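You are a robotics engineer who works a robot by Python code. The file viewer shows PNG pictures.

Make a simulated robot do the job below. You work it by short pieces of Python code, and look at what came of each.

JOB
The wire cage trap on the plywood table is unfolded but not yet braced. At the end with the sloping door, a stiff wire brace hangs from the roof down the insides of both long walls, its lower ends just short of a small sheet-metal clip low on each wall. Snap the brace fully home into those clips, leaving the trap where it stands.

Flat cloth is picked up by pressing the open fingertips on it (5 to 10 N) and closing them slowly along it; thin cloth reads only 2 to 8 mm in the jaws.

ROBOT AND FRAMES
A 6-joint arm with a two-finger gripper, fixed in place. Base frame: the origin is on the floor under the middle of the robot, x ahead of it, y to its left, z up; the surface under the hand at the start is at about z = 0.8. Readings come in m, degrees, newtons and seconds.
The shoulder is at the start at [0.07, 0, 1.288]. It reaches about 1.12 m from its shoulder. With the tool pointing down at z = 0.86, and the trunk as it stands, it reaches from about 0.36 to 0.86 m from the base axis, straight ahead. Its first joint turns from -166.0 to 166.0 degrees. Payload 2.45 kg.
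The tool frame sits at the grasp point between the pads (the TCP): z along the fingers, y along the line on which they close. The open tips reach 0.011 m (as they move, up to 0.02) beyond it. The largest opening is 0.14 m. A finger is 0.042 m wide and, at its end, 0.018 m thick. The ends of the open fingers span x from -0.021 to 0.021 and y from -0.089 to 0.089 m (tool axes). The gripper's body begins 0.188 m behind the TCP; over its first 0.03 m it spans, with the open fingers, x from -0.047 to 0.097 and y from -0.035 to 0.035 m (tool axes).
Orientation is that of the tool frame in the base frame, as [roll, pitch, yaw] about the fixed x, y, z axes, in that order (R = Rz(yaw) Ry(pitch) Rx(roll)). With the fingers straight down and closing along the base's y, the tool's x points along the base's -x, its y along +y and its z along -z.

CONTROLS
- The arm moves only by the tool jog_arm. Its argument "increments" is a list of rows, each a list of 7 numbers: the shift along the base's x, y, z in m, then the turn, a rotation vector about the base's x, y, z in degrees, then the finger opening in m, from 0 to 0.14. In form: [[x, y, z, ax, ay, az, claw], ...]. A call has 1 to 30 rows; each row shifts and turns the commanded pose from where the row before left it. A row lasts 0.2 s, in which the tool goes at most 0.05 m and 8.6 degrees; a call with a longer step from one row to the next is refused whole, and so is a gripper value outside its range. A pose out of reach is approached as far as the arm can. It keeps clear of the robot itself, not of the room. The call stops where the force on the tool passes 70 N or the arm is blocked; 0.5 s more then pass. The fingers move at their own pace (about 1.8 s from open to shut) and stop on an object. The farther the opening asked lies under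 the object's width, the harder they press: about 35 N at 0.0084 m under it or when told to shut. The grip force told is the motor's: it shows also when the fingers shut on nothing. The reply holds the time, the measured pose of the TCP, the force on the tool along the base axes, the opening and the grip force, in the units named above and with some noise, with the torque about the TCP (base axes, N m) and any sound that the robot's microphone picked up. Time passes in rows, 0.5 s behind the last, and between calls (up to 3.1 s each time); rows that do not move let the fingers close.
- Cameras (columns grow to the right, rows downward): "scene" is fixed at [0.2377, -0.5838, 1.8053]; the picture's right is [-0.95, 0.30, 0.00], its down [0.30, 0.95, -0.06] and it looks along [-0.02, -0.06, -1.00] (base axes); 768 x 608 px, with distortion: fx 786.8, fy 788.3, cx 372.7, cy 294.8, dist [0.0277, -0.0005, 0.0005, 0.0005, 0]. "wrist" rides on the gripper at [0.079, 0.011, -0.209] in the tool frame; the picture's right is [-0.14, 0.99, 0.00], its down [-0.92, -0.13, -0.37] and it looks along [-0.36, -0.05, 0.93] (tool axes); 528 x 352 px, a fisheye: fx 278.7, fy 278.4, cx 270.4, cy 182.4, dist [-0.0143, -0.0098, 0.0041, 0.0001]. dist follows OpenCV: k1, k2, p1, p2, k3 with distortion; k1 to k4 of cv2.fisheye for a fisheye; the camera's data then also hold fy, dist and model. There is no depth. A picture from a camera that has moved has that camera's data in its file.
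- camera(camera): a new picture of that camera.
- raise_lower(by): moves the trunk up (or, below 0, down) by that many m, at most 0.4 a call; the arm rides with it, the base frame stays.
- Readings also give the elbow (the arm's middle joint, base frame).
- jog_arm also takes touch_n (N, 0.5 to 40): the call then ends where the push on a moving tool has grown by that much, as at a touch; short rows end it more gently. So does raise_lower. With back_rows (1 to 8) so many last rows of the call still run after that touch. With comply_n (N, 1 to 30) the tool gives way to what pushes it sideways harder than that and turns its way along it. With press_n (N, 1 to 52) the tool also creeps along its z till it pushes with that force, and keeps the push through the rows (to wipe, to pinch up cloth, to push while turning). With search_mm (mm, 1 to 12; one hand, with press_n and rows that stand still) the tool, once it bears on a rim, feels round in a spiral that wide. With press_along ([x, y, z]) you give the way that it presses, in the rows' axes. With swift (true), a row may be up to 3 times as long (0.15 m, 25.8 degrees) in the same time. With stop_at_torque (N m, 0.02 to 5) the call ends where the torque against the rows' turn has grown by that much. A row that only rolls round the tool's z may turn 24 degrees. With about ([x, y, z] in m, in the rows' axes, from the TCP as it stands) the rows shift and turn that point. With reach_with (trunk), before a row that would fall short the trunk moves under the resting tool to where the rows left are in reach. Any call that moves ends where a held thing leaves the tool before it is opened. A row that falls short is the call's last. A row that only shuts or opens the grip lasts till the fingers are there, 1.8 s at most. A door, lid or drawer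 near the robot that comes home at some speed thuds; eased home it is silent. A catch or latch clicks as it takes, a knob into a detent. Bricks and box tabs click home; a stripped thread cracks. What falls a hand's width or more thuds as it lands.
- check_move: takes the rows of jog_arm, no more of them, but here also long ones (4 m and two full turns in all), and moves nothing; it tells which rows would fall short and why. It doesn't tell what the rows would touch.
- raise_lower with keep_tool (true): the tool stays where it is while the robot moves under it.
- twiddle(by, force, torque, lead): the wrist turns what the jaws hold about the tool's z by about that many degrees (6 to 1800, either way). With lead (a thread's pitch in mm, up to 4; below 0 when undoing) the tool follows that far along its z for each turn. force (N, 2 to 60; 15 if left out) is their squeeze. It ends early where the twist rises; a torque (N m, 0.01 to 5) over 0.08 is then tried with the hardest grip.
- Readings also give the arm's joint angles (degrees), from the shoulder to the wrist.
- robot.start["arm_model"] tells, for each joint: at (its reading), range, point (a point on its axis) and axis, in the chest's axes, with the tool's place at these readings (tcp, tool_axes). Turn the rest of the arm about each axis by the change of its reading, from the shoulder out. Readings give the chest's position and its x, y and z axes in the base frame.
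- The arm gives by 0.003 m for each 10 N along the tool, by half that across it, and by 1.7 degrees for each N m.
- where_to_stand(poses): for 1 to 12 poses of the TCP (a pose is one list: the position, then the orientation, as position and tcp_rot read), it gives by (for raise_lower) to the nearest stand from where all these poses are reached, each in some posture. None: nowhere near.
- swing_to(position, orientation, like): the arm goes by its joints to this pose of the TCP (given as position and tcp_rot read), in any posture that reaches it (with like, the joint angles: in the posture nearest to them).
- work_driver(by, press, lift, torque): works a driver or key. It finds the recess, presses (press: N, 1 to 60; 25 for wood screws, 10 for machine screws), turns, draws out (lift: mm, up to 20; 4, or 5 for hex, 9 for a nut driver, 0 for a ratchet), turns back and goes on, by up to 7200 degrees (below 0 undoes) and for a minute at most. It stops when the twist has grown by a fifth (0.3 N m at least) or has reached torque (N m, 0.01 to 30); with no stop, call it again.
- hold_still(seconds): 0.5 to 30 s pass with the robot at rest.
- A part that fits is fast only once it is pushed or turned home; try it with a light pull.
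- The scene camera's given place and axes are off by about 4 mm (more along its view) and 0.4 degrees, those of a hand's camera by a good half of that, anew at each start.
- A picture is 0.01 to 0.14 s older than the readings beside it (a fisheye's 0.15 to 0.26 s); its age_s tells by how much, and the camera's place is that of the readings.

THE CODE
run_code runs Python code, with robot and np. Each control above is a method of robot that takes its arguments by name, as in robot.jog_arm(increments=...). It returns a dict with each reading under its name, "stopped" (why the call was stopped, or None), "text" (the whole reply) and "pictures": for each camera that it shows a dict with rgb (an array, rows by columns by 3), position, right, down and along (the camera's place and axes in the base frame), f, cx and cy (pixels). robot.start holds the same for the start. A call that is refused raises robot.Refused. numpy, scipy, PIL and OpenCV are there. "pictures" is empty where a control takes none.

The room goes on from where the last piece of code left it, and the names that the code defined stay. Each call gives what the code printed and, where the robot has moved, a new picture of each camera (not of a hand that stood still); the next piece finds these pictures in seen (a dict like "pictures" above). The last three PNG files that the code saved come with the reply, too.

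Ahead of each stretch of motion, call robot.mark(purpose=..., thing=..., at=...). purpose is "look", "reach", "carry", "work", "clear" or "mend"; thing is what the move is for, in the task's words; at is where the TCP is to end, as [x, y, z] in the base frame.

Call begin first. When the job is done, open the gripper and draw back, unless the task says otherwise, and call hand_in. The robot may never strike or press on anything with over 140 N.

Request:
begin()

```text
The code runs in /workdir/runs/start0.
clock: 0.0
position: [-0.0634, -0.6359, 1.113]
tcp_rot: [180.0, 0.0, 180.0]
wrist_force: [1.0, 0.0, 1.1]
torque: [-0.03, 0.0, 0.01]
opening: 0.1401
grasp_force: 0.1
joint angles: [101.9, 39.3, 0.0, 79.6, 0.0, 61.1, -101.9]
elbow: [0.0075, -0.2899, 1.5848]
trunk travel left (down, up): [-0.098, 0.132]
chest position: [0.0401, -0.0004, 1.2878]
chest axes: [[1.0, 0.0002, 0.0], [-0.0002, 1.0, 0.0], [0.0, 0.0, 1.0]]
at 0 s; pictures: scene, wrist
```

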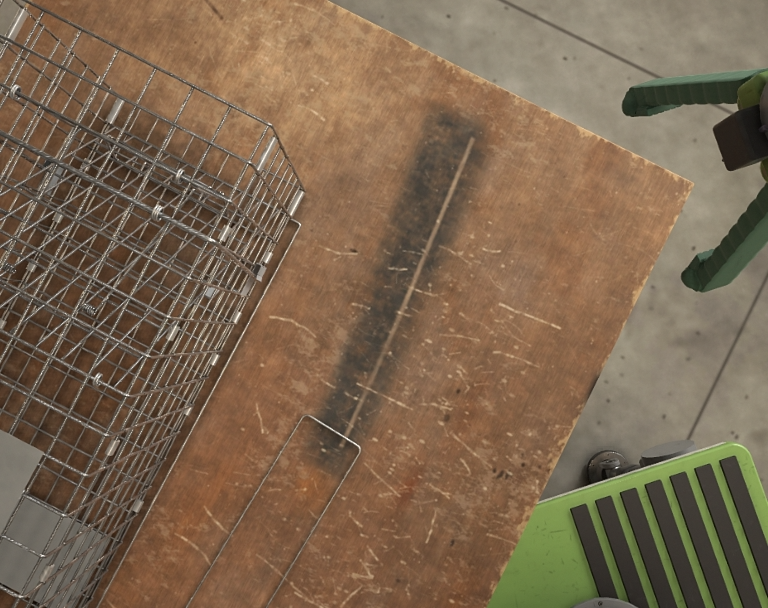

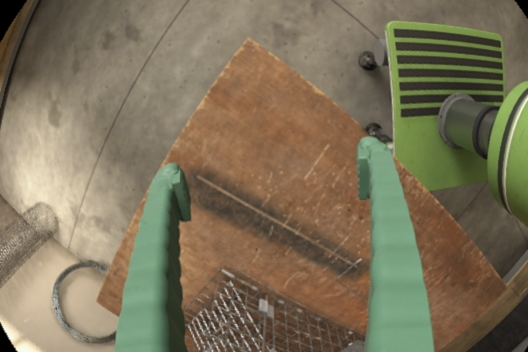

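```python
from PIL import Image
import cv2, json
s=robot.start
for k,v in s.items():
    if k!='pictures': print(k,v)
for c,p in s['pictures'].items():
    print(c,{k:v for k,v in p.items() if k!='rgb'})
def crop(p,box,sc,name):
    im=Image.fromarray(p['rgb'] if isinstance(p,dict) else p).crop(box)
    im=im.resize((int(im.width*sc),int(im.height*sc)),Image.BICUBIC); im.save(name)
sp=s['pictures']['scene']; wp=s['pictures']['wrist']
crop(sp,(0,0,340,340),3.5,'a.png')
crop(sp,(0,270,380,608),3,'b.png')
crop(wp,(0,0,528,352),2.5,'c.png')
```

```text
stopped None
text clock: 0.0
position: [-0.0634, -0.6359, 1.113]
tcp_rot: [180.0, 0.0, 180.0]
wrist_force: [1.0, 0.0, 1.1]
torque: [-0.03, 0.0, 0.01]
opening: 0.1401
grasp_force: 0.1
joint angles: [101.9, 39.3, 0.0, 79.6, 0.0, 61.1, -101.9]
elbow: [0.0075, -0.2899, 1.5848]
trunk travel left (down, up): [-0.098, 0.132]
chest position: [0.0401, -0.0004, 1.2878]
chest axes: [[1.0, 0.0002, 0.0], [-0.0002, 1.0, 0.0], [0.0, 0.0, 1.0]]
clock 0.0
position [-0.0634, -0.6359, 1.113]
tcp_rot [180.0, 0.0, 180.0]
wrist_force [1.0, 0.0, 1.1]
torque [-0.03, 0.0, 0.01]
opening 0.1401
grasp_force 0.1
joint angles [101.9, 39.3, 0.0, 79.6, 0.0, 61.1, -101.9]
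elbow [0.0075, -0.2899, 1.5848]
trunk travel left (down, up) [-0.098, 0.132]
chest position [0.0401, -0.0004, 1.2878]
chest axes [[1.0, 0.0002, 0.0], [-0.0002, 1.0, 0.0], [0.0, 0.0, 1.0]]
arm_model {'at': [101.89, 39.35, 0.0, 79.57, 0.0, 61.08, -101.9], 'range': [[-164.0, 164.0], [-84.0, 118.0], [0.0, 0.0], [2.0, 147.0], [-164.0, 164.0], [-115.0, 115.0], [-172.0, 172.0]], 'point': [[0.03, 0.0, -0.175], [0.03, 0.0, 0.0], [0.0137, -0.0774, 0.0965], [-0.0307, -0.2884, 0.2963], [-0.0569, -0.4126, 0.2719], [-0.104, -0.6363, 0.1457], [-0.104, -0.6363, 0.0757]], 'axis': [[0.0, 0.0, -1.0], [0.9785, -0.206, 0.0], [0.0, 0.0, 0.0], [0.9785, -0.206, 0.0], [-0.1803, -0.8566, -0.4835], [0.9786, -0.206, -0.0001], [-0.0001, -0.0001, -1.0]], 'slides': [False, False, False, False, False, False, False], 'tcp': [-0.104, -0.6363, -0.1743], 'tool_axes': [[-1.0, -0.0002, 0.0001], [-0.0002, 1.0, -0.0001], [-0.0001, -0.0001, -1.0]]}
scene {'position': array([ 0.2377, -0.5838,  1.8053]), 'right': array([-0.9528,  0.3036,  0.    ]), 'down': array([ 0.3031,  0.951 , -0.062 ]), 'along': array([-0.0188, -0.059 , -0.9981]), 'f': 786.8, 'cx': 372.7, 'cy': 294.8, 'fy': 788.3, 'dist': array([ 0.0277, -0.0005,  0.0005,  0.0005,  0.    ]), 'model': 'radial', 'age_s': 0.119}
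wrist {'position': array([-0.1429, -0.6248,  1.3214]), 'right': array([1.361e-01, 9.907e-01, 1.000e-04]), 'down': array([ 0.9212, -0.1266,  0.3681]), 'along': array([ 0.3647, -0.05  , -0.9298]), 'f': 278.7, 'cx': 270.4, 'cy': 182.4, 'fy': 278.4, 'dist': array([-0.0143, -0.0098,  0.0041,  0.0001]), 'model': 'fisheye', 'age_s': 0.193}
at 0 s; pictures: a.png, b.png, c.png
```

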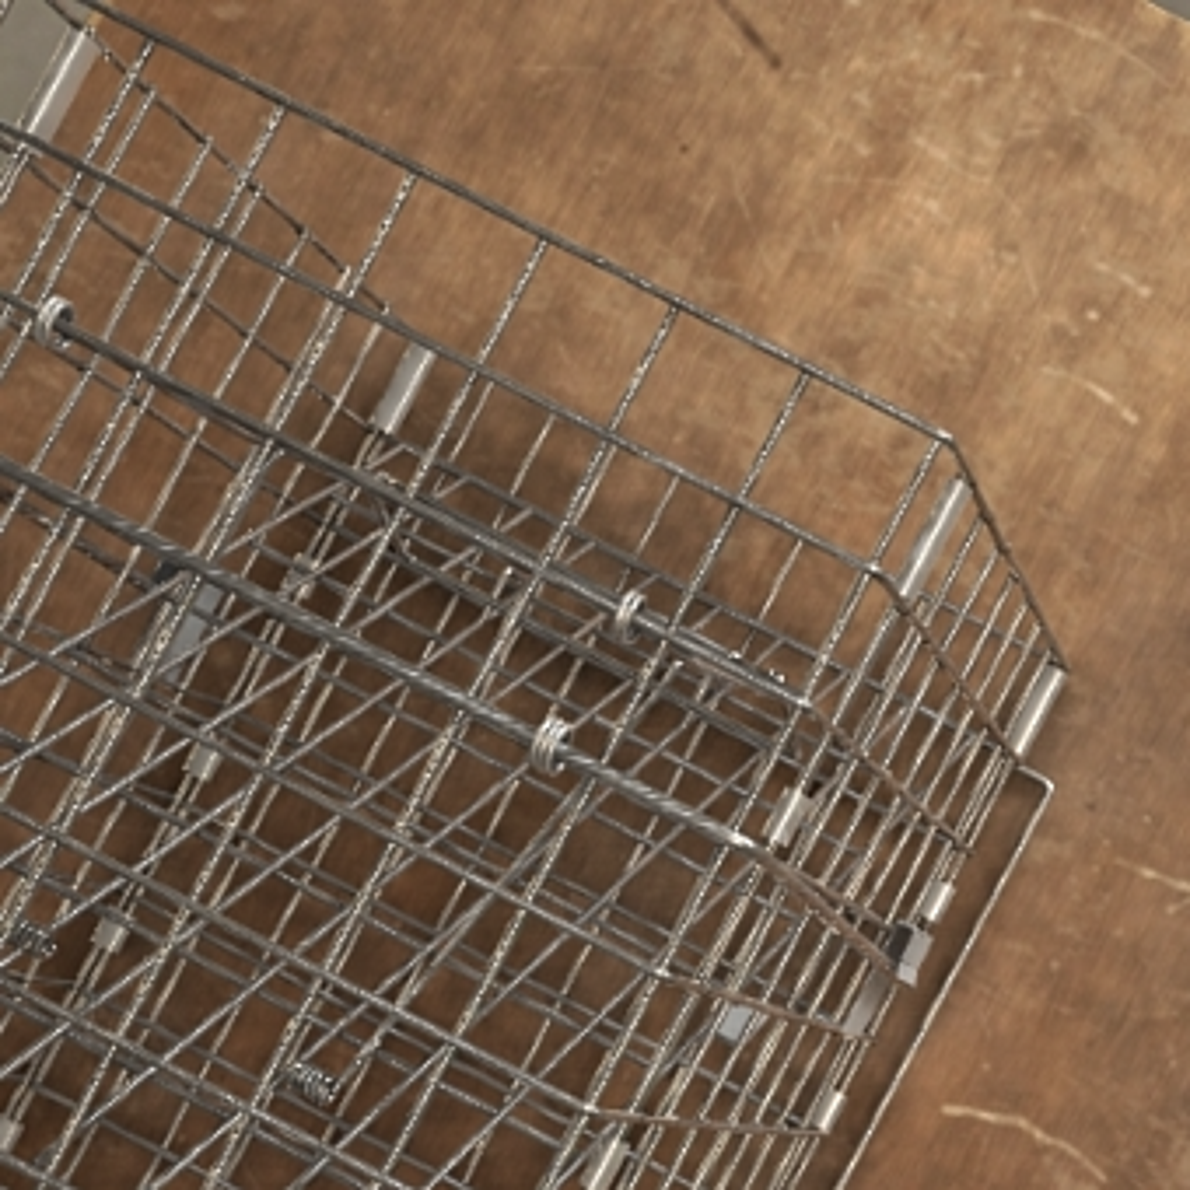

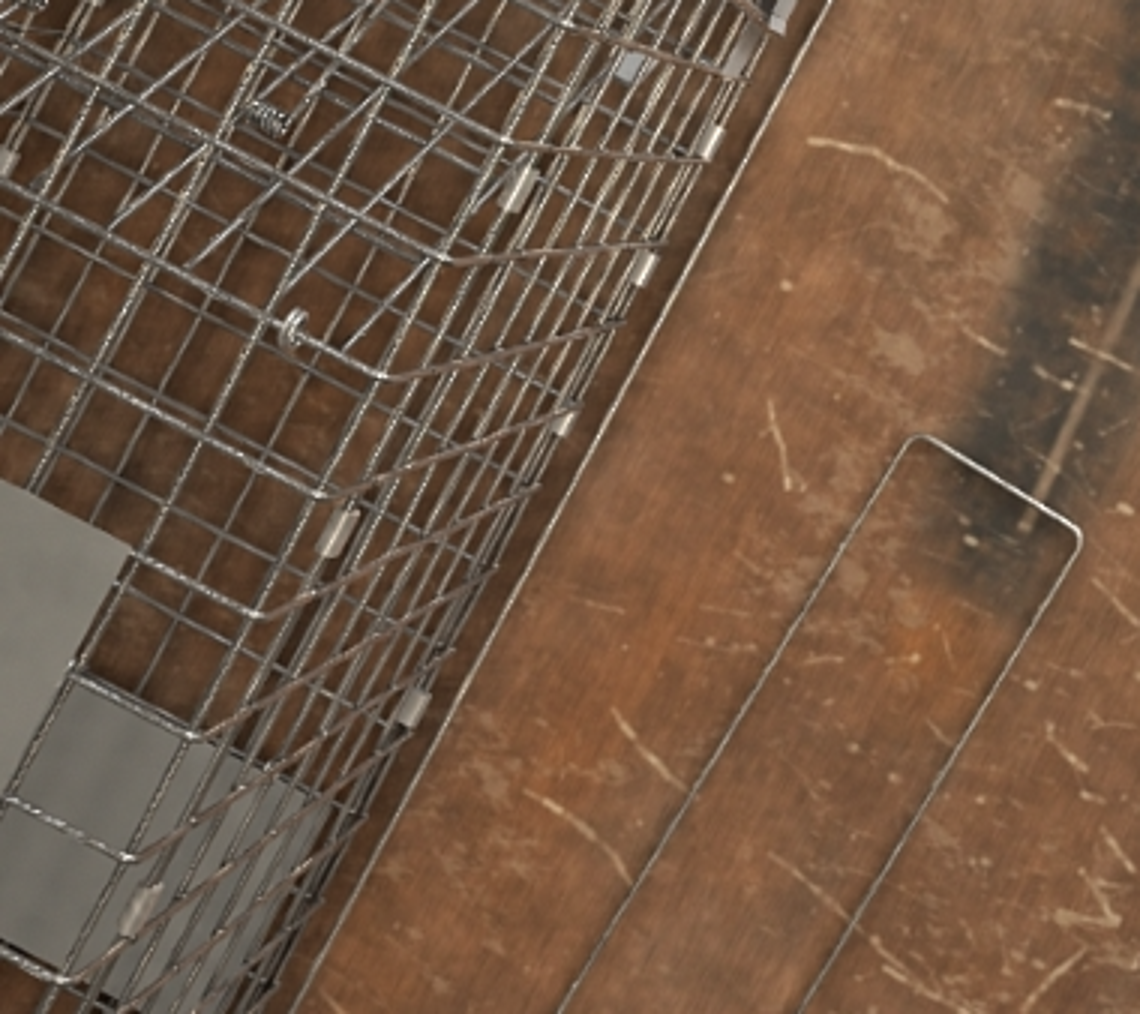

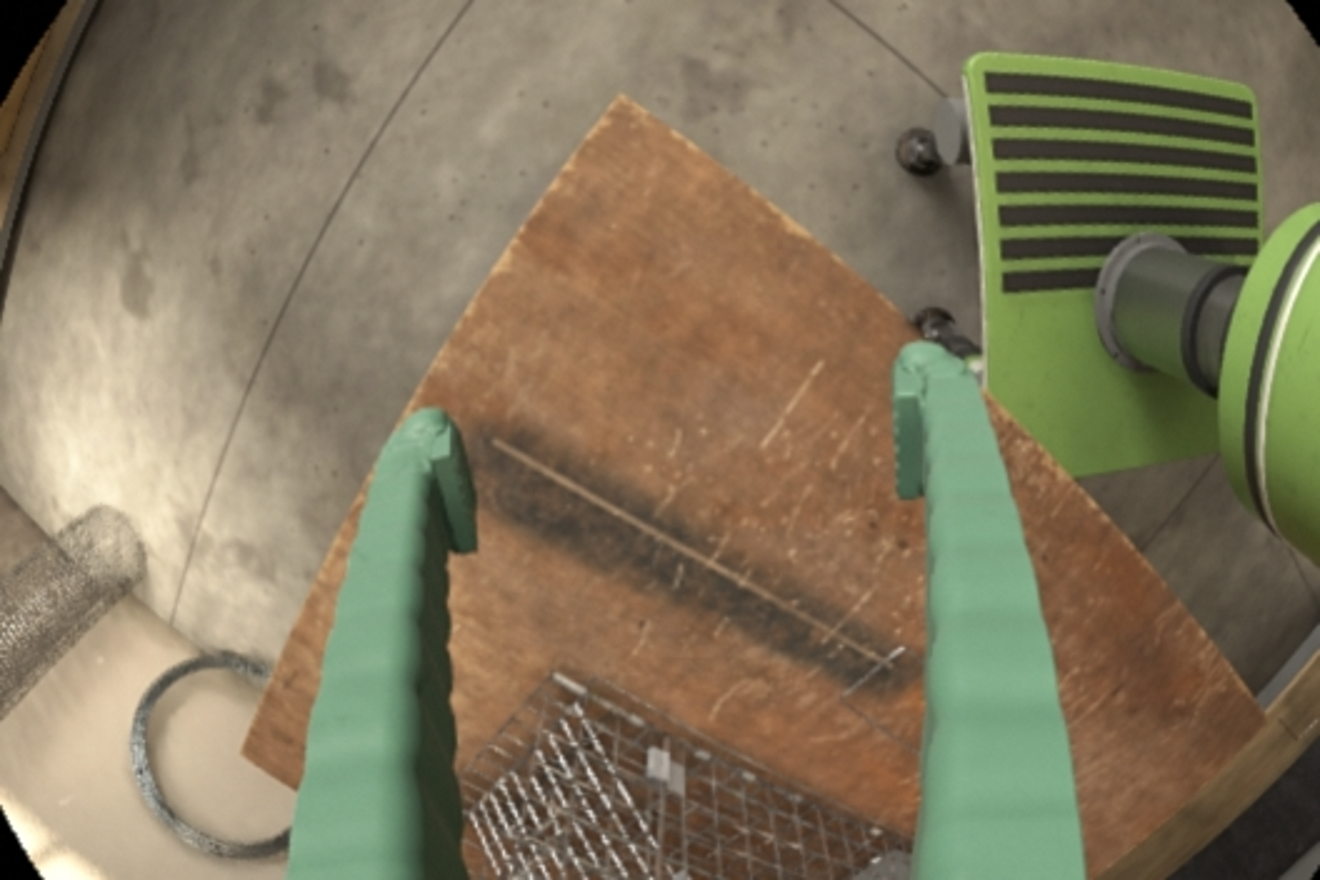

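```python
from scipy.spatial.transform import Rotation as Ro
def K(p): return np.array([[p['f'],0,p['cx']],[0,p['fy'],p['cy']],[0,0,1.]])
def Rc(p): return np.stack([p['right'],p['down'],p['along']],1)
def ray(p,u,v):
    pt=np.array([[[u,v]]],float)
    if p['model']=='fisheye':
        x=(u-p['cx'])/p['f'];y=(v-p['cy'])/p['fy'];td=np.hypot(x,y);t=td;k=p['dist']
        for i in range(30): t=td/(1+k[0]*t**2+k[1]*t**4+k[2]*t**6+k[3]*t**8)
        d=np.array([x/td*np.sin(t),y/td*np.sin(t),np.cos(t)])
    else:
        q=cv2.undistortPoints(pt,K(p),np.array(p['dist']))[0,0]; d=np.array([q[0],q[1],1])
    d=Rc(p)@d
    return d/np.linalg.norm(d)
def proj(p,X):
    X=np.atleast_2d(np.array(X,float)); c=(X-p['position'])@Rc(p)
    if p['model']=='fisheye':
        r=np.hypot(c[:,0],c[:,1]);t=np.arctan2(r,c[:,2]);k=p['dist']
        td=t*(1+k[0]*t**2+k[1]*t**4+k[2]*t**6+k[3]*t**8)
        return np.stack([p['cx']+p['f']*td*c[:,0]/r,p['cy']+p['fy']*td*c[:,1]/r],1)
    return cv2.projectPoints(c,np.zeros(3),np.zeros(3),K(p),np.array(p['dist']))[0][:,0]
def atz(p,u,v,z):
    d=ray(p,u,v); return p['position']+d*(z-p['position'][2])/d[2]
def tri(obs):
    A=np.zeros((3,3));b=np.zeros(3)
    for p,u,v in obs:
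        d=ray(p,u,v);M=np.eye(3)-np.outer(d,d);A+=M;b+=M@p['position']
    X=np.linalg.solve(A,b)
    return X,[np.round(proj(p,X)[0]-[u,v],1) for p,u,v in obs]
np.set_printoptions(precision=4,suppress=True)
print('table corner',tri([(sp,693,184),(wp,622/2.5,94/2.5)]))
print('scratch',tri([(sp,473,138),(wp,495/2.5,441/2.5)]))
print('cage corner',tri([(sp,1068/3.5,668/3.5),(wp,555/2.5,672/2.5)]))
print('clip',tri([(sp,910/3.5,945/3.5),(wp,658/2.5,765/2.5)]))
for n,(u,v) in dict(nearbot=(1068/3.5,668/3.5),farbot=(425/3.5,345/3.5),nb2=(270/3,270+990/3)).items(): print(n,atz(sp,u,v,0.80))
for z in (1.0,1.05,1.1):
  for n,(u,v) in dict(neartop=(945/3.5,435/3.5),nt2=(65/3,270+980/3),brace=(745/3.5,845/3.5)).items(): print(z,n,atz(sp,u,v,z))
pics=[robot.camera(camera='scene')['pictures']['scene'] for i in range(6)]
sav=np.mean([p['rgb'].astype(float) for p in pics],0).astype(np.uint8)
crop(sav,(190,200,310,330),9,'a.png')
crop(sav,(0,110,130,240),9,'b.png')
crop(wp,(180,255,370,352),7,'c.png')
```

```text
table corner (array([-0.2288, -0.6553,  0.7727]), [array([0.2, 0.5]), array([-0.3,  0.1])])
scratch (array([ 0.0315, -0.7998,  0.791 ]), [array([-0. , -0.5]), array([0.3, 0. ])])
cage corner (array([ 0.2608, -0.7958,  0.8096]), [array([-0. , -0.2]), array([0.1, 0. ])])
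clip (array([ 0.3395, -0.7082,  0.8672]), [array([0.1, 0.3]), array([-0.1,  0. ])])
nearbot [ 0.2611 -0.7975  0.8   ]
farbot [ 0.4517 -0.9843  0.8   ]
nb2 [ 0.6681 -0.389   0.8   ]
1.0 neartop [ 0.2704 -0.8324  1.    ]
1.0 nt2 [ 0.6456 -0.4518  1.    ]
1.0 brace [ 0.3625 -0.7337  1.    ]
1.05 neartop [ 0.2683 -0.817   1.05  ]
1.05 nt2 [ 0.6203 -0.46    1.05  ]
1.05 brace [ 0.3548 -0.7244  1.05  ]
1.1 neartop [ 0.2663 -0.8016  1.1   ]
1.1 nt2 [ 0.595  -0.4682  1.1   ]
1.1 brace [ 0.347  -0.7151  1.1   ]
at 0 s; pictures: a.png, b.png, c.png
```

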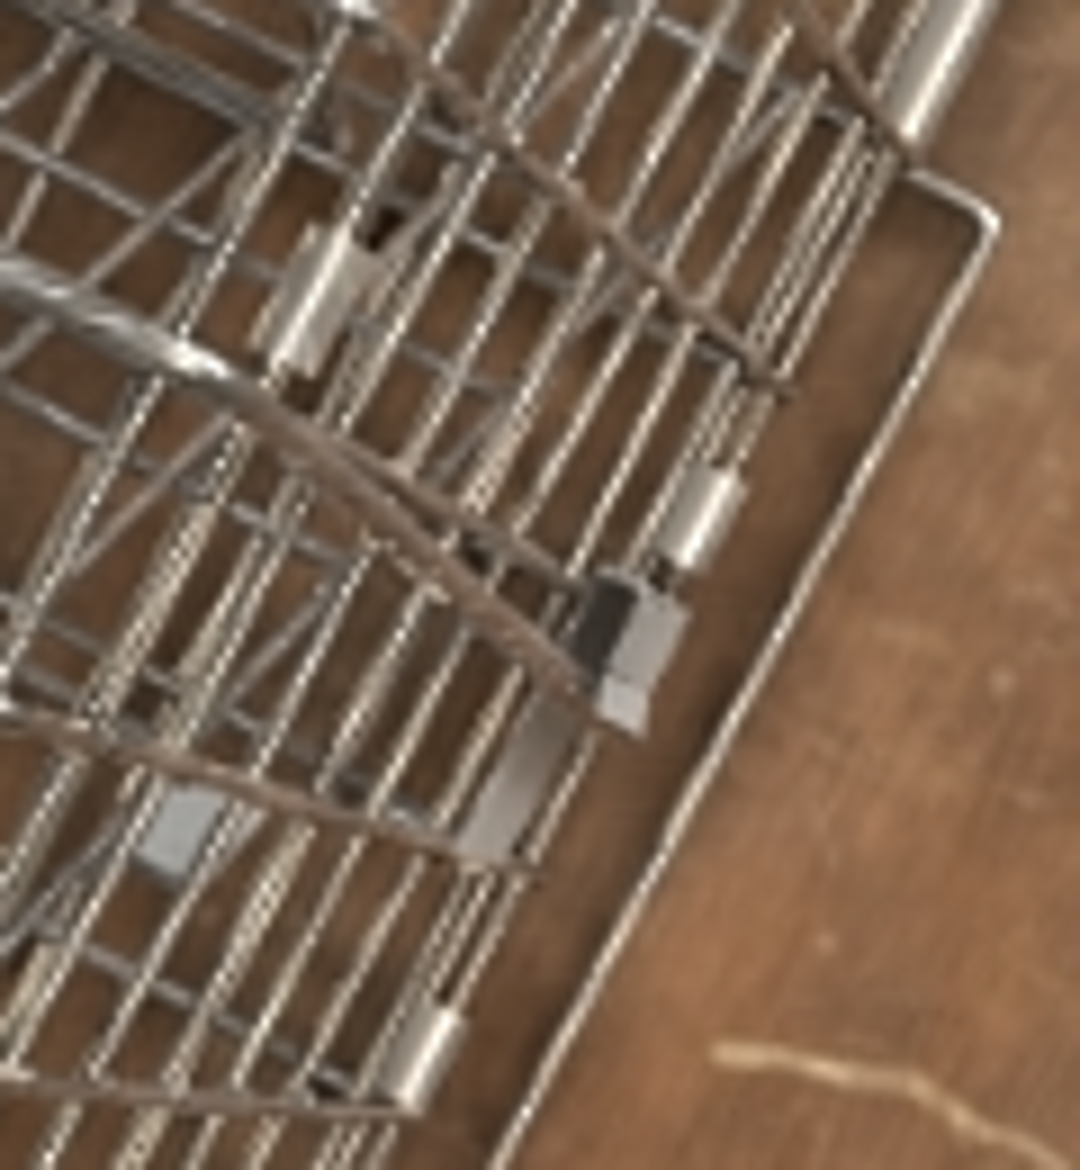

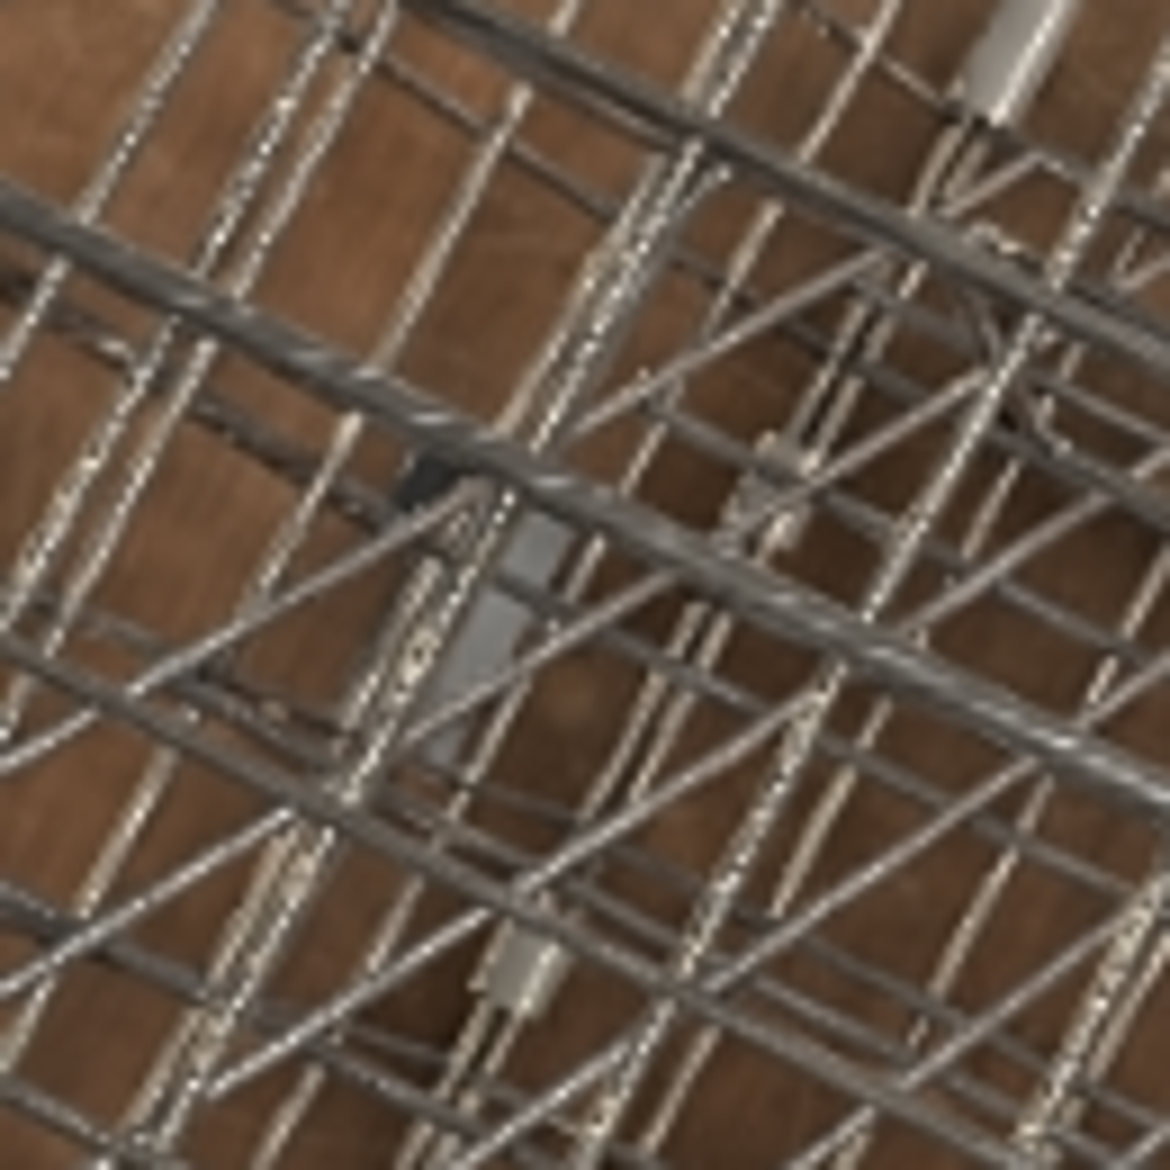

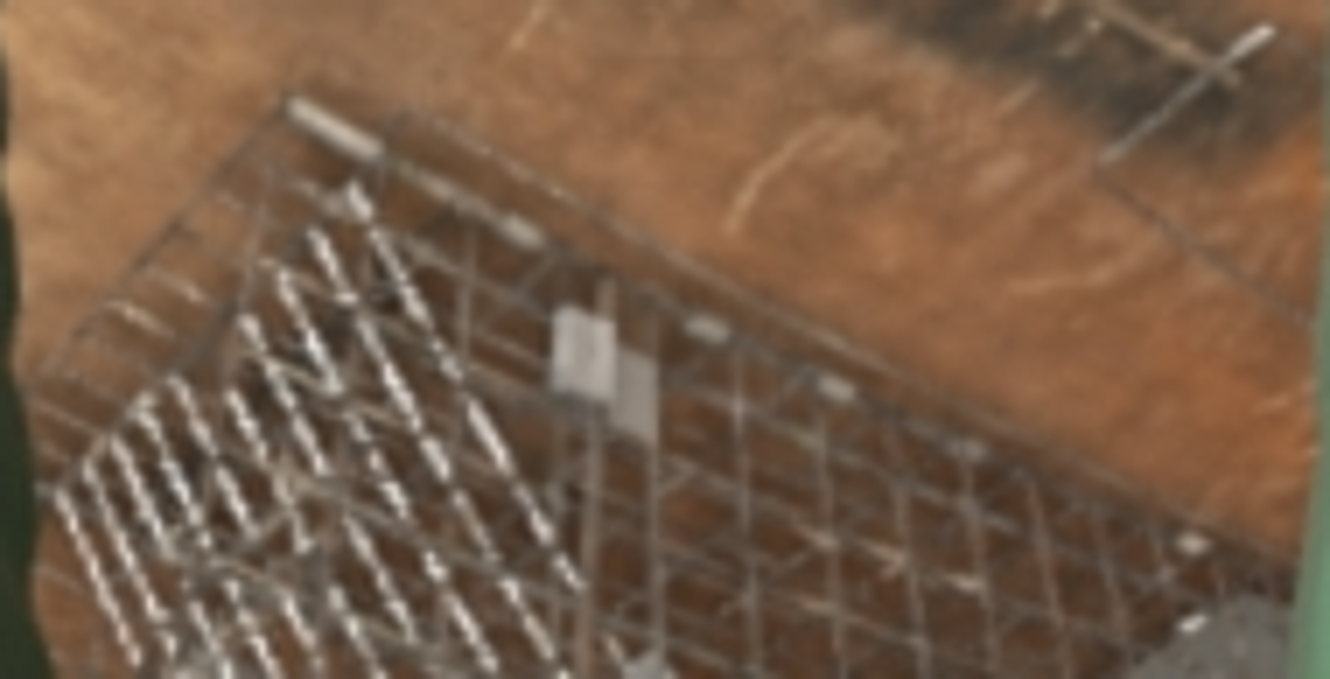

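```python
U=np.array([0.706,0.708,0]);U/=np.linalg.norm(U);V=np.array([U[1],-U[0],0]);Z=np.array([0,0,1.])
O=np.array([0.261,-0.797,0.0])
def W(u,v,z): return O+u*U+v*V+z*Z
def C(X): X=np.array(X)-O; return np.array([X@U,X@V,X@Z])
def Rt(a,yaw=0):
    a=np.radians(a); z=V*np.cos(a)-Z*np.sin(a); x=-(V*np.sin(a)+Z*np.cos(a)); y=np.cross(z,x)
    return Ro.from_euler('z',yaw,degrees=True)*Ro.from_matrix(np.stack([x,y,z],1))
cmd=dict(p=np.array(s['position']),R=Ro.from_euler('xyz',s['tcp_rot'],degrees=True),g=0.14)
def rows_to(p,R,g,n=None,start=None,step=0.035,rstep=6.5,ease=True):
    st=start or cmd
    dp=np.array(p)-st['p']; rv=(R*st['R'].inv()).as_rotvec(degrees=True)
    if n is None: n=int(max(2,np.ceil(np.linalg.norm(dp)/step*1.3),np.ceil(np.linalg.norm(rv)/rstep*1.3)))
    t=np.linspace(0,1,n+1)
    if ease: t=0.4*t+0.6*(3*t**2-2*t**3)
    return [list(map(float,np.r_[dp*(t[i+1]-t[i]),rv*(t[i+1]-t[i]),st['g']+(g-st['g'])*t[i+1]])) for i in range(n)]
print(C([0.3395,-0.7082,0.8672]))
for a in (10,20,30,45):
    R=Rt(a); zt=R.as_matrix()[:,2]
    p=W(0.125,-0.01,0.875)-0.08*zt
    r=rows_to(p,R,0.07)+[list(0.08*zt)+[0,0,0,0.07]]
    print(a,p,R.as_euler('xyz',degrees=True),len(r),robot.check_move(increments=r)['text'])
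for z in (1.1,1.11,1.12):
    print([C(atz(sp,u/3.5,v/3.5,z)) for u,v in [(945,435),(875,568),(808,703),(745,845),(660,973),(590,1110)]])
for z in (.80,.81):
    print([C(atz(sp,190+u/9,200+v/9,z)) for u,v in [(915,170),(790,395),(540,875),(420,1110)]])
for z in (.83,.85):
    print([C(atz(sp,190+u/9,200+v/9,z)) for u,v in [(640,735),(685,620),(650,690)]])
crop(sav,(600,50,768,310),4.5,'a.png')
```

```text
[ 0.1183 -0.0071  0.8672]
10 [ 0.2864 -0.6458  0.8889] [180.     80.    135.081] 19 would fall short: row 13, 14, 15, 16, 17, 18, 19 (row 13: joint 6 at its end (1 is at the shoulder); short by 0.019 m and 4.0 degrees; another posture of the arm reaches the last pose; with reach_with the robot looks for a place from which the rows are in reach)
20 [ 0.289  -0.6483  0.9024] [-180.      70.     135.081] 18 would fall short: row 14, 15, 16, 17, 18 (row 14: joint 6 at its end (1 is at the shoulder); short by 0.025 m and 5.0 degrees; another posture of the arm reaches the last pose; with reach_with the robot looks for a place from which the rows are in reach)
30 [ 0.2931 -0.6525  0.915 ] [180.     60.    135.081] 17 would fall short: row 16 (row 16: joint 6 at its end (1 is at the shoulder); short by 0.014 m and 3.0 degrees; another posture of the arm reaches the last pose; with reach_with the robot looks for a place from which the rows are in reach)
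45 [ 0.3021 -0.6615  0.9316] [180.     45.    135.081] 17 every row is in reach
[array([0.0005, 0.007 , 1.1   ]), array([0.0397, 0.0069, 1.1   ]), array([0.0788, 0.0059, 1.1   ]), array([0.1188, 0.0031, 1.1   ]), array([0.1579, 0.007 , 1.1   ]), array([0.197 , 0.0063, 1.1   ])]
[array([0.0024, 0.0045, 1.11  ]), array([0.0411, 0.0044, 1.11  ]), array([0.0796, 0.0034, 1.11  ]), array([0.119 , 0.0007, 1.11  ]), array([0.1576, 0.0045, 1.11  ]), array([0.1961, 0.0039, 1.11  ])]
[array([0.0043, 0.002 , 1.12  ]), array([0.0424, 0.002 , 1.12  ]), array([0.0804, 0.001 , 1.12  ]), array([ 0.1192, -0.0018,  1.12  ]), array([0.1572, 0.002 , 1.12  ]), array([0.1953, 0.0014, 1.12  ])]
[array([ 0.0399, -0.001 ,  0.8   ]), array([ 0.0767, -0.0001,  0.8   ]), array([ 0.1537, -0.0003,  0.8   ]), array([ 0.1909, -0.0008,  0.8   ])]
[array([ 0.0409, -0.0026,  0.81  ]), array([ 0.0773, -0.0018,  0.81  ]), array([ 0.1535, -0.002 ,  0.81  ]), array([ 0.1904, -0.0024,  0.81  ])]
[array([ 0.1297, -0.0086,  0.83  ]), array([ 0.1128, -0.0067,  0.83  ]), array([ 0.1235, -0.0069,  0.83  ])]
[array([ 0.1298, -0.0118,  0.85  ]), array([ 0.1132, -0.01  ,  0.85  ]), array([ 0.1238, -0.0102,  0.85  ])]
at 0 s; pictures: scene, wrist, a.png
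```

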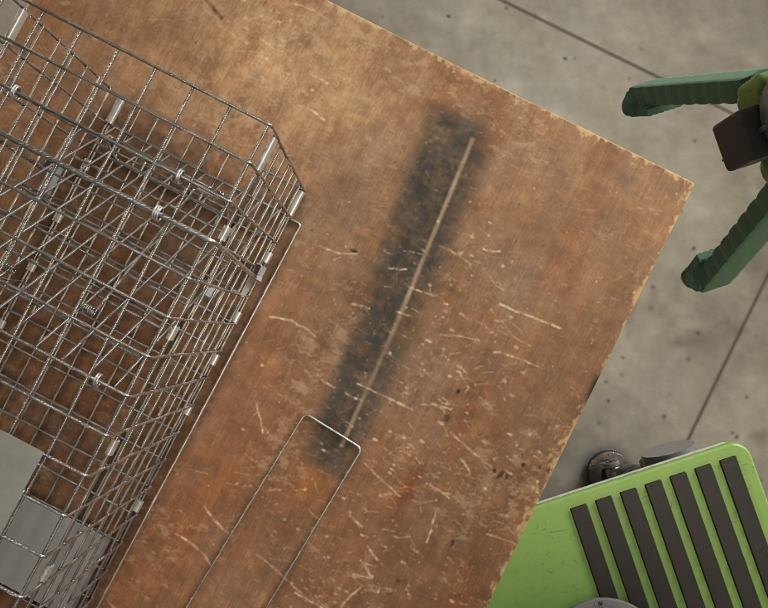

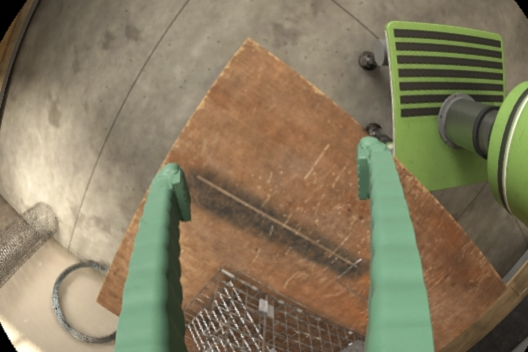

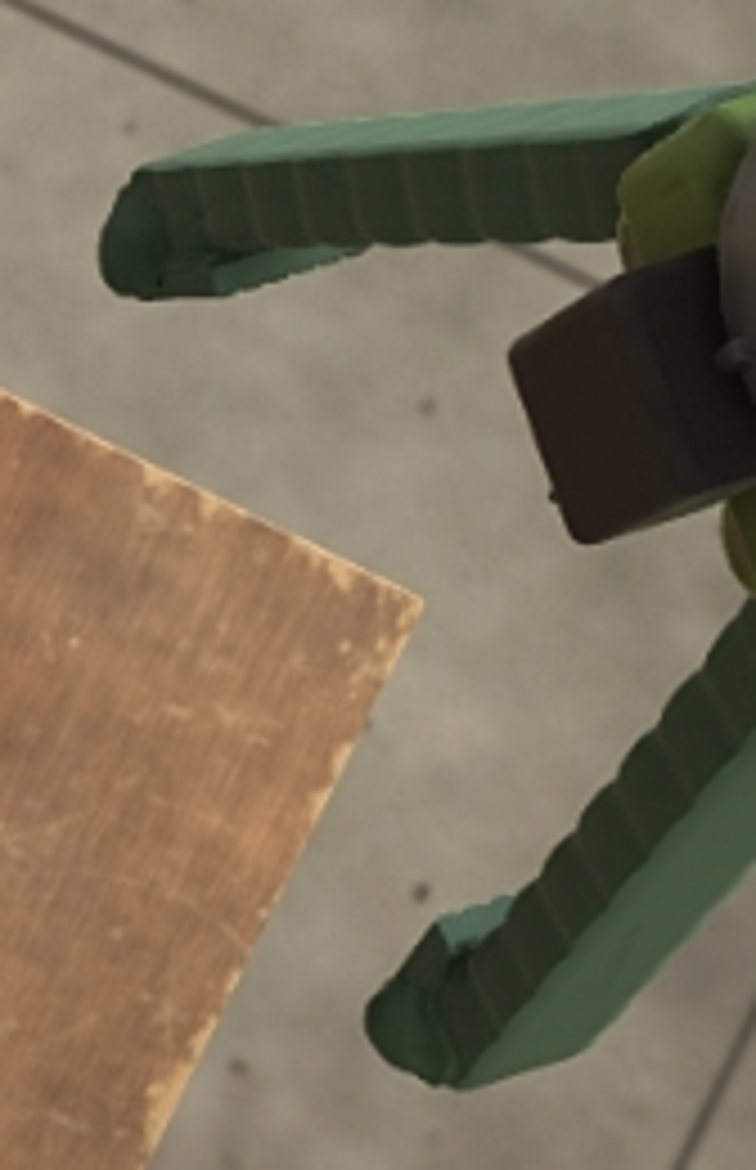

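```python
am=s['arm_model']; chest=np.array(s['chest position']); CA=np.array(s['chest axes']).T
from scipy.optimize import least_squares
def fk(q,ch=None,allp=False):
    ch=chest if ch is None else ch
    R=np.eye(3);t=np.zeros(3);pts=[]
    for i in range(7):
        ax=np.array(am['axis'][i]);pt=np.array(am['point'][i])
        pts.append(ch+CA@(R@pt+t))
        if np.linalg.norm(ax)<.5: continue
        Ri=Ro.from_rotvec(ax/np.linalg.norm(ax)*np.radians(q[i]-am['at'][i])).as_matrix()
        t=R@(pt-Ri@pt)+t;R=R@Ri
    p=ch+CA@(R@np.array(am['tcp'])+t);Rr=CA@R@np.array(am['tool_axes']).T
    return (p,Rr,pts) if allp else (p,Rr)
idx=[0,1,3,4,5,6]
def ik(p,R,q0,ch=None):
    def f(x):
        q=np.zeros(7);q[idx]=x;pp,RR=fk(q,ch)
        return np.r_[(pp-p)*3,(Ro.from_matrix(RR)*R.inv()).as_rotvec()]
    r=least_squares(f,np.array(q0,float)[idx]);q=np.zeros(7);q[idx]=r.x
    return q,np.linalg.norm(r.fun)
for a in (0,10,20,30,45):
    R=Rt(a); zt=R.as_matrix()[:,2]
    for d in (0.1,0):
        p=W(0.125,-0.01,0.865)-d*zt
        print(a,d,np.round(ik(p,R,[80,50,0,90,-50,-50,20])[0]),np.round(ik(p,R,[80,50,0,90,100,50,-150])[0]))
```

```text
0 0.1 [ 94.  90.   0.  98. -49. -95.  -6.] [  94.   90.    0.   98.  131.   95. -186.]
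0 0 [ 85.  90.   0.  87. -40. -88.   2.] [  85.   90.    0.   87.  140.   88. -178.]
10 0.1 [ 93.  80.   0. 107. -47. -85.  -5.] [  93.   80.    0.  107.  133.   85. -185.]
10 0 [ 84.  83.   0.  94. -40. -77.   2.] [  84.   83.    0.   94.  140.   77. -178.]
20 0.1 [ 91.  70.   0. 114. -45. -72.  -2.] [  91.   70.    0.  113.  135.   72. -182.]
20 0 [ 83.  76.   0.  98. -40. -65.   4.] [  83.   76.    0.   98.  140.   65. -176.]
30 0.1 [ 88.  61.   0. 116. -45. -58.   3.] [  88.   61.    0.  116.  135.   58. -177.]
30 0 [ 81.  70.   0. 100. -41. -52.   8.] [  81.   70.    0.  100.  139.   52. -172.]
45 0.1 [ 83.  51.   0. 113. -52. -33.  18.] [  83.   51.    0.  113.  128.   33. -162.]
45 0 [ 78.  63.   0.  98. -50. -30.  21.] [  78.   63.    0.   98.  130.   30. -159.]
at 0 s; pictures: none, as the robot has not moved
```

```python
A=22
R1=Rt(A); zt=R1.as_matrix()[:,2]
p1=W(0.125,-0.012,0.862)-0.085*zt
q1,e=ik(p1,R1,[80,50,0,90,-50,-50,20]);print(p1,q1,e)
q0=np.array(s['joint angles'])
for t in np.linspace(0,1,11):
    p,R,pts=fk(q0+(q1-q0)*t,allp=True)
    print(round(t,1),C(p),C(p+R@[0,.089,.011]),C(p+R@[0,-.089,.011]),C(p+R@[.1,0,-.19]),pts[5])
```

```text
[ 0.285  -0.6444  0.8938] [ 89.3883  69.1391   0.     112.1387 -44.1    -68.9084  -0.9534] 2.721996954694365e-12
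0.0 [-0.1157 -0.3434  1.1139] [-0.0527 -0.4062  1.1029] [-0.1787 -0.2805  1.1029] [-0.1863 -0.4141  1.3039] [-0.0638 -0.6365  1.4339]
0.1 [-0.1468 -0.3271  1.0632] [-0.0796 -0.3826  1.0421] [-0.2169 -0.2712  1.0625] [-0.1843 -0.4088  1.2582] [-0.0493 -0.6359  1.3804]
0.2 [-0.1687 -0.3053  1.0189] [-0.1002 -0.3534  0.9868] [-0.2426 -0.2557  1.0297] [-0.1768 -0.4013  1.2108] [-0.034  -0.6302  1.3284]
0.3 [-0.179  -0.2773  0.9803] [-0.111  -0.3175  0.9379] [-0.2543 -0.2339  1.0023] [-0.1642 -0.3916  1.1615] [-0.0184 -0.6196  1.2783]
0.4 [-0.1755 -0.244   0.947 ] [-0.1085 -0.2754  0.8963] [-0.251  -0.2072  0.9783] [-0.1462 -0.3798  1.1107] [-0.0028 -0.6044  1.2306]
0.5 [-0.1567 -0.2076  0.919 ] [-0.0899 -0.2292  0.8633] [-0.2326 -0.1779  0.9564] [-0.1219 -0.3662  1.0595] [ 0.0125 -0.5847  1.1857]
0.6 [-0.1225 -0.1712  0.8969] [-0.0536 -0.1824  0.8406] [-0.1999 -0.1488  0.9363] [-0.0902 -0.3511  1.0095] [ 0.0271 -0.5611  1.1439]
0.7 [-0.0738 -0.1382  0.8819] [-0.0005 -0.1398  0.8303] [-0.1543 -0.1225  0.9182] [-0.0498 -0.3356  0.9629] [ 0.0409 -0.5338  1.1055]
0.8 [-0.0133 -0.1121  0.8755] [ 0.0661 -0.1062  0.8343] [-0.0979 -0.1013  0.9033] [ 0.0001 -0.3212  0.9225] [ 0.0536 -0.5033  1.0709]
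0.9 [ 0.0547 -0.0957  0.8792] [ 0.1402 -0.0856  0.8541] [-0.0334 -0.087   0.8932] [ 0.059  -0.31    0.8912] [ 0.065  -0.4702  1.0402]
1.0 [ 0.125  -0.0908  0.8938] [ 0.214  -0.0806  0.8897] [ 0.036  -0.0806  0.8897] [ 0.125  -0.3044  0.8723] [ 0.0748 -0.4349  1.0137]
at 0 s; pictures: none, as the robot has not moved
```

```python
p1=W(0.125,-0.10,0.92)
q1,e=ik(p1,R1,q1)
print(min(min(C(fk(q0+(q1-q0)*t)[0]+fk(q0+(q1-q0)*t)[1]@[x,.089,.011])[2] for x in(-.021,.021)) for t in np.linspace(0,1,21)))
robot.mark(purpose='reach',thing='wire brace and its clip on the near wall',at=list(map(float,p1)))
r=robot.swing_to(position=list(map(float,p1)),orientation=list(map(float,R1.as_euler('xyz',degrees=True))),like=list(map(float,q1)))
print(r['text'])
cmd.update(p=p1,R=R1)
def avg(cam,n=5):
    ps=[robot.camera(camera=cam)['pictures'][cam] for i in range(n)]
    p=dict(ps[-1]);p['rgb']=np.mean([q['rgb'].astype(float) for q in ps],0).astype(np.uint8);return p
w1=avg('wrist');s1=avg('scene')
crop(w1,(0,0,528,352),2.5,'a.png')
c=proj(w1,W(.125,-.005,.85))[0].astype(int);print(c)
crop(w1,(c[0]-60,c[1]-50,c[0]+60,c[1]+70),9,'b.png')
```

```text
0.8363967111699798
clock: 4.0
position: [0.278, -0.6386, 0.9198]
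tcp_rot: [-179.7, 67.9, 135.5]
wrist_force: [-0.4, -0.5, -0.4]
torque: [0.0, -0.05, 0.02]
opening: 0.1401
grasp_force: 0.0
joint angles: [90.3, 65.3, 0.0, 115.5, -45.2, -68.5, -0.8]
elbow: [0.0689, -0.3965, 1.4258]
trunk travel left (down, up): [-0.098, 0.132]
chest position: [0.0399, -0.0005, 1.2878]
chest axes: [[1.0, 0.0, 0.0002], [0.0, 1.0, 0.0001], [-0.0002, -0.0001, 1.0]]
[267 121]
at 4 s; pictures: scene, wrist, a.png, b.png
```

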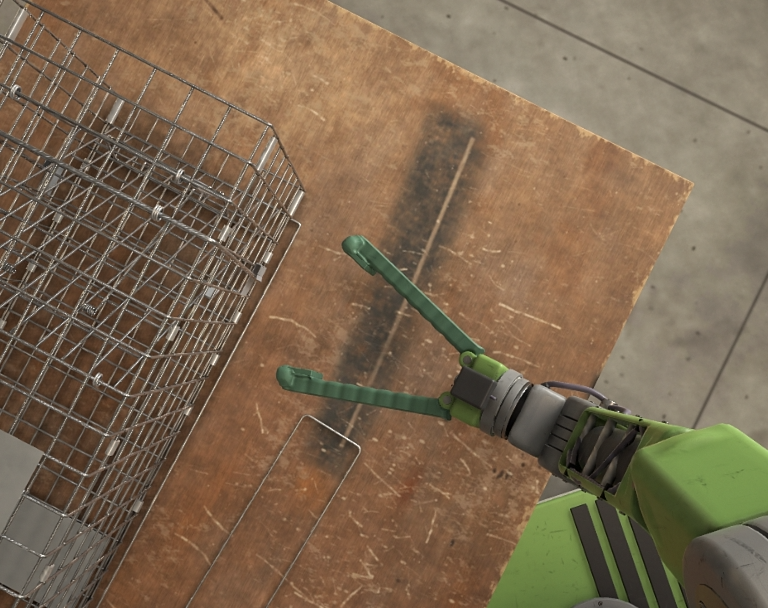

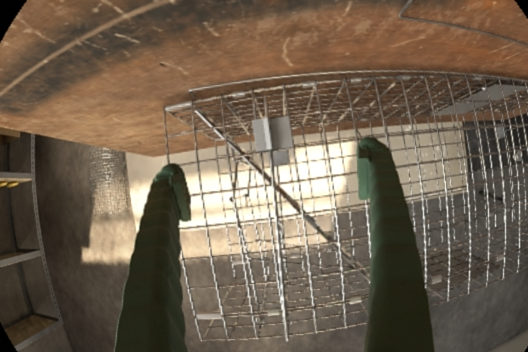

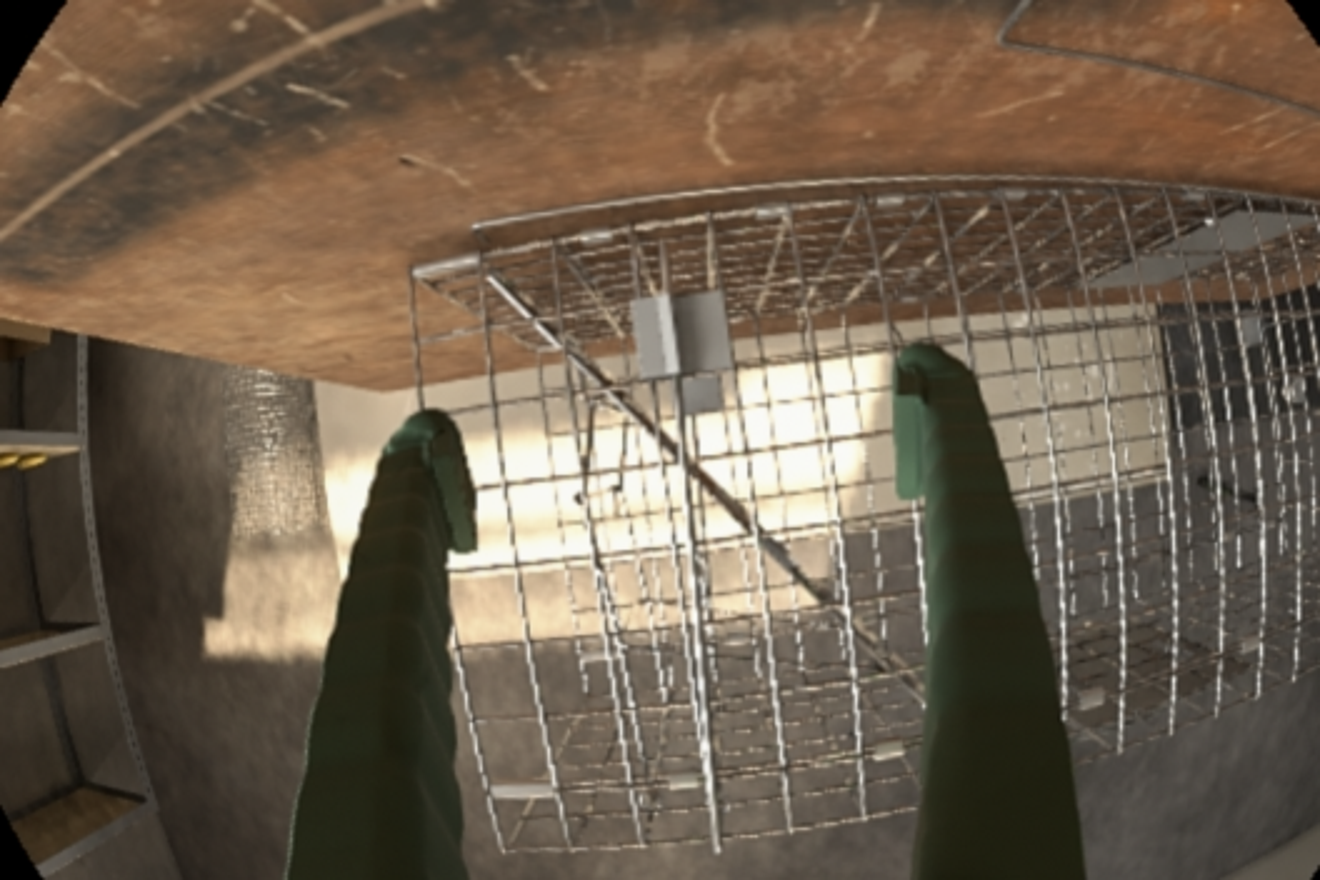

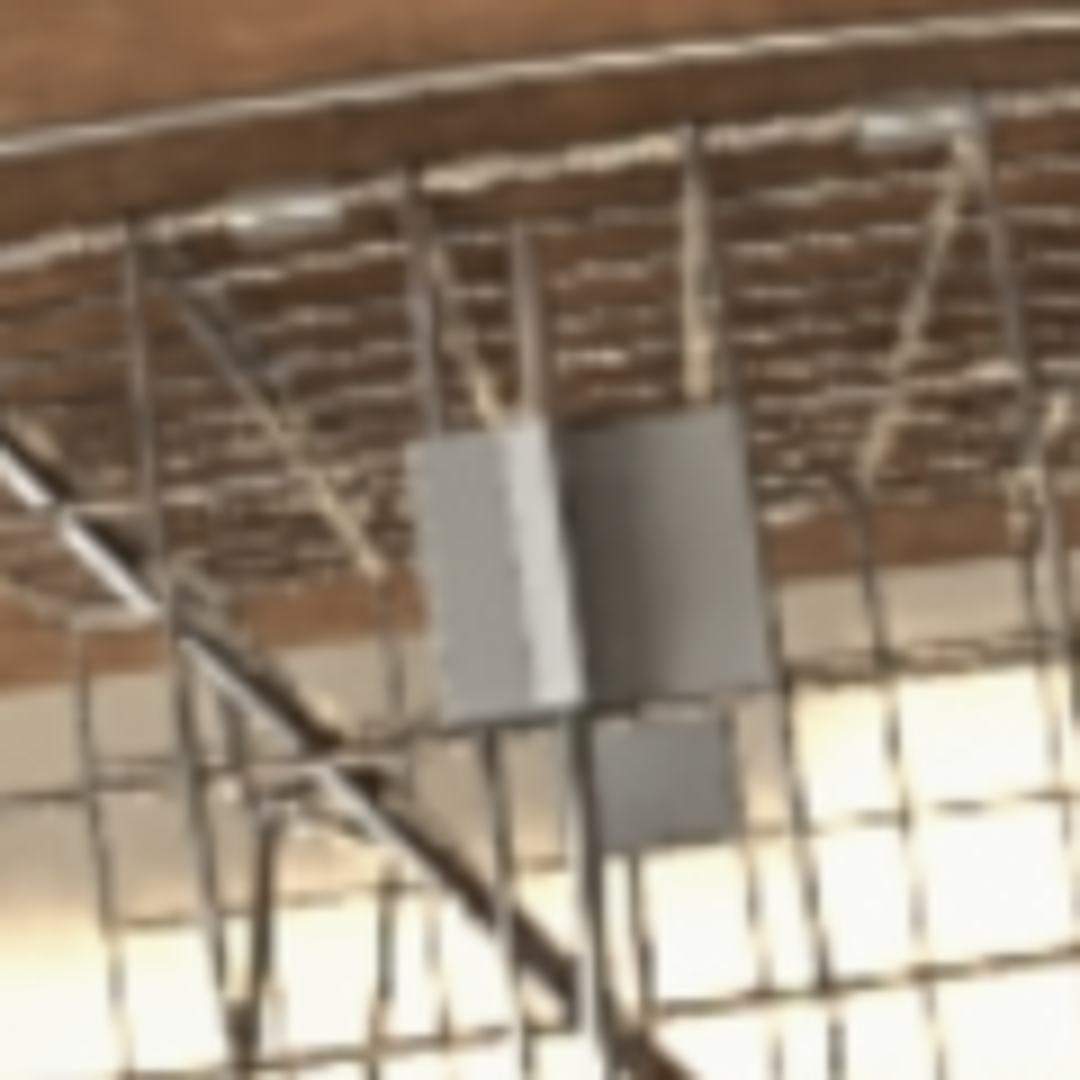

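```python
from PIL import ImageDraw
def rect(p,v,ur,zr,res,name,grid=0.01):
    us=np.arange(ur[0],ur[1],res);zs=np.arange(zr[1],zr[0],-res)
    uu,zz=np.meshgrid(us,zs);X=O+uu.reshape(-1,1)*U+v*V+zz.reshape(-1,1)*Z
    m=proj(p,X).astype(np.float32).reshape(len(zs),len(us),2)
    im=Image.fromarray(cv2.remap(p['rgb'],m[...,0],m[...,1],cv2.INTER_CUBIC));d=ImageDraw.Draw(im)
    for u in np.arange(np.ceil(ur[0]/grid)*grid,ur[1],grid):
        x=(u-ur[0])/res;d.line([x,0,x,12],fill='yellow');d.text((x+2,12),'%.0f'%(u*1000),fill='yellow')
    for z in np.arange(np.ceil(zr[0]/grid)*grid,zr[1],grid):
        y=(zr[1]-z)/res;d.line([0,y,12,y],fill='red');d.text((14,y-5),'%.0f'%(z*1000),fill='red')
    if name: im.save(name)
    return im
rect(w1,-0.005,(0.06,0.2),(0.79,0.93),0.00013,'a.png')
rect(w1,-0.005,(-0.03,0.3),(0.78,1.14),0.0003,'b.png',0.02)
S=lambda u,v:(s1,190+(u+.5)/9-.5,200+(v+.5)/9-.5)
Wc=lambda u,v:(w1,207+(u+.5)/9-.5,71+(v+.5)/9-.5)
for n,o in dict(lip_top=[S(597,712),Wc(583,700)],lip_bot=[S(643,735),Wc(545,420)],back_top=[S(640,590),Wc(445,722)],back_bot=[S(688,612),Wc(410,442)],bend_top=[S(608,675),Wc(535,708)],plate_top=[S(460,840),Wc(775,685)],plate_bot=[S(505,862),Wc(738,402)],wire4bot=[S(540,875),Wc(690,120)],wire5bot=[S(420,1110),Wc(975,90)],wire2bot=[S(790,395),Wc(130,215)],
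  bracetop=[S(215,372),(w1,717/2.5-.3,852/2.5-.3)],corner_top=[(s1,945/3.5-.36,435/3.5-.36),(w1,503/2.5-.3,851/2.5-.3)],corner_bot=[(s1,1068/3.5-.36,668/3.5-.36),(w1,412/2.5-.3,268/2.5-.3)],
  rod=[S(995,222),(w1,474/2.5-.3,229/2.5-.3)],uwire=[(s1,915/3-.33,270+437/3-.33),(w1,1000/2.5-.3,42/2.5-.3)]).items():
    X,e=tri(o);print(n,C(X),e)
crop(s1,(260,220,400,410),6,'c.png')
```

```text
lip_top [ 0.1278 -0.0101  0.8828] [array([ 0.8, -1.3]), array([ 1.6, -0.2])]
lip_bot [ 0.1275 -0.0109  0.8463] [array([ 0.7, -1.2]), array([ 1.6, -0.2])]
back_top [ 0.1105 -0.0078  0.8829] [array([ 1.1, -1.7]), array([ 2.1, -0.3])]
back_bot [ 0.1099 -0.0086  0.8461] [array([ 0.8, -1.2]), array([ 1.6, -0.2])]
bend_top [ 0.1222 -0.0092  0.8829] [array([ 1.1, -1.8]), array([ 2.2, -0.2])]
plate_top [ 0.1515 -0.0019  0.8829] [array([ 0.4, -0.8]), array([ 0.9, -0.1])]
plate_bot [ 0.152 -0.002  0.845] [array([ 0.4, -0.8]), array([ 1. , -0.1])]
wire4bot [ 0.1517 -0.0002  0.8039] [array([ 0.6, -1.1]), array([ 1.3, -0.1])]
wire5bot [ 0.1898 -0.0006  0.8042] [array([ 0.2, -0.4]), array([ 0.5, -0. ])]
wire2bot [ 0.0749 -0.0006  0.8059] [array([ 0.9, -1.2]), array([ 1.6, -0.2])]
bracetop [ 0.1166 -0.0036  1.126 ] [array([ 1.3, -2. ]), array([ 1.6, -0.2])]
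corner_top [0.0015 0.0008 1.1214] [array([ 2.9, -2.2]), array([ 2.2, -0.6])]
corner_bot [-0.0012 -0.0009  0.8075] [array([ 1.1, -0.9]), array([ 1.4, -0.2])]
rod [ 0.0389 -0.0143  0.799 ] [array([ 1.2, -1.2]), array([ 1.8, -0.2])]
uwire [ 0.2541 -0.1312  0.7957] [array([-0. , -0.5]), array([ 0.8, -0.1])]
at 4 s; pictures: a.png, b.png, c.png
```

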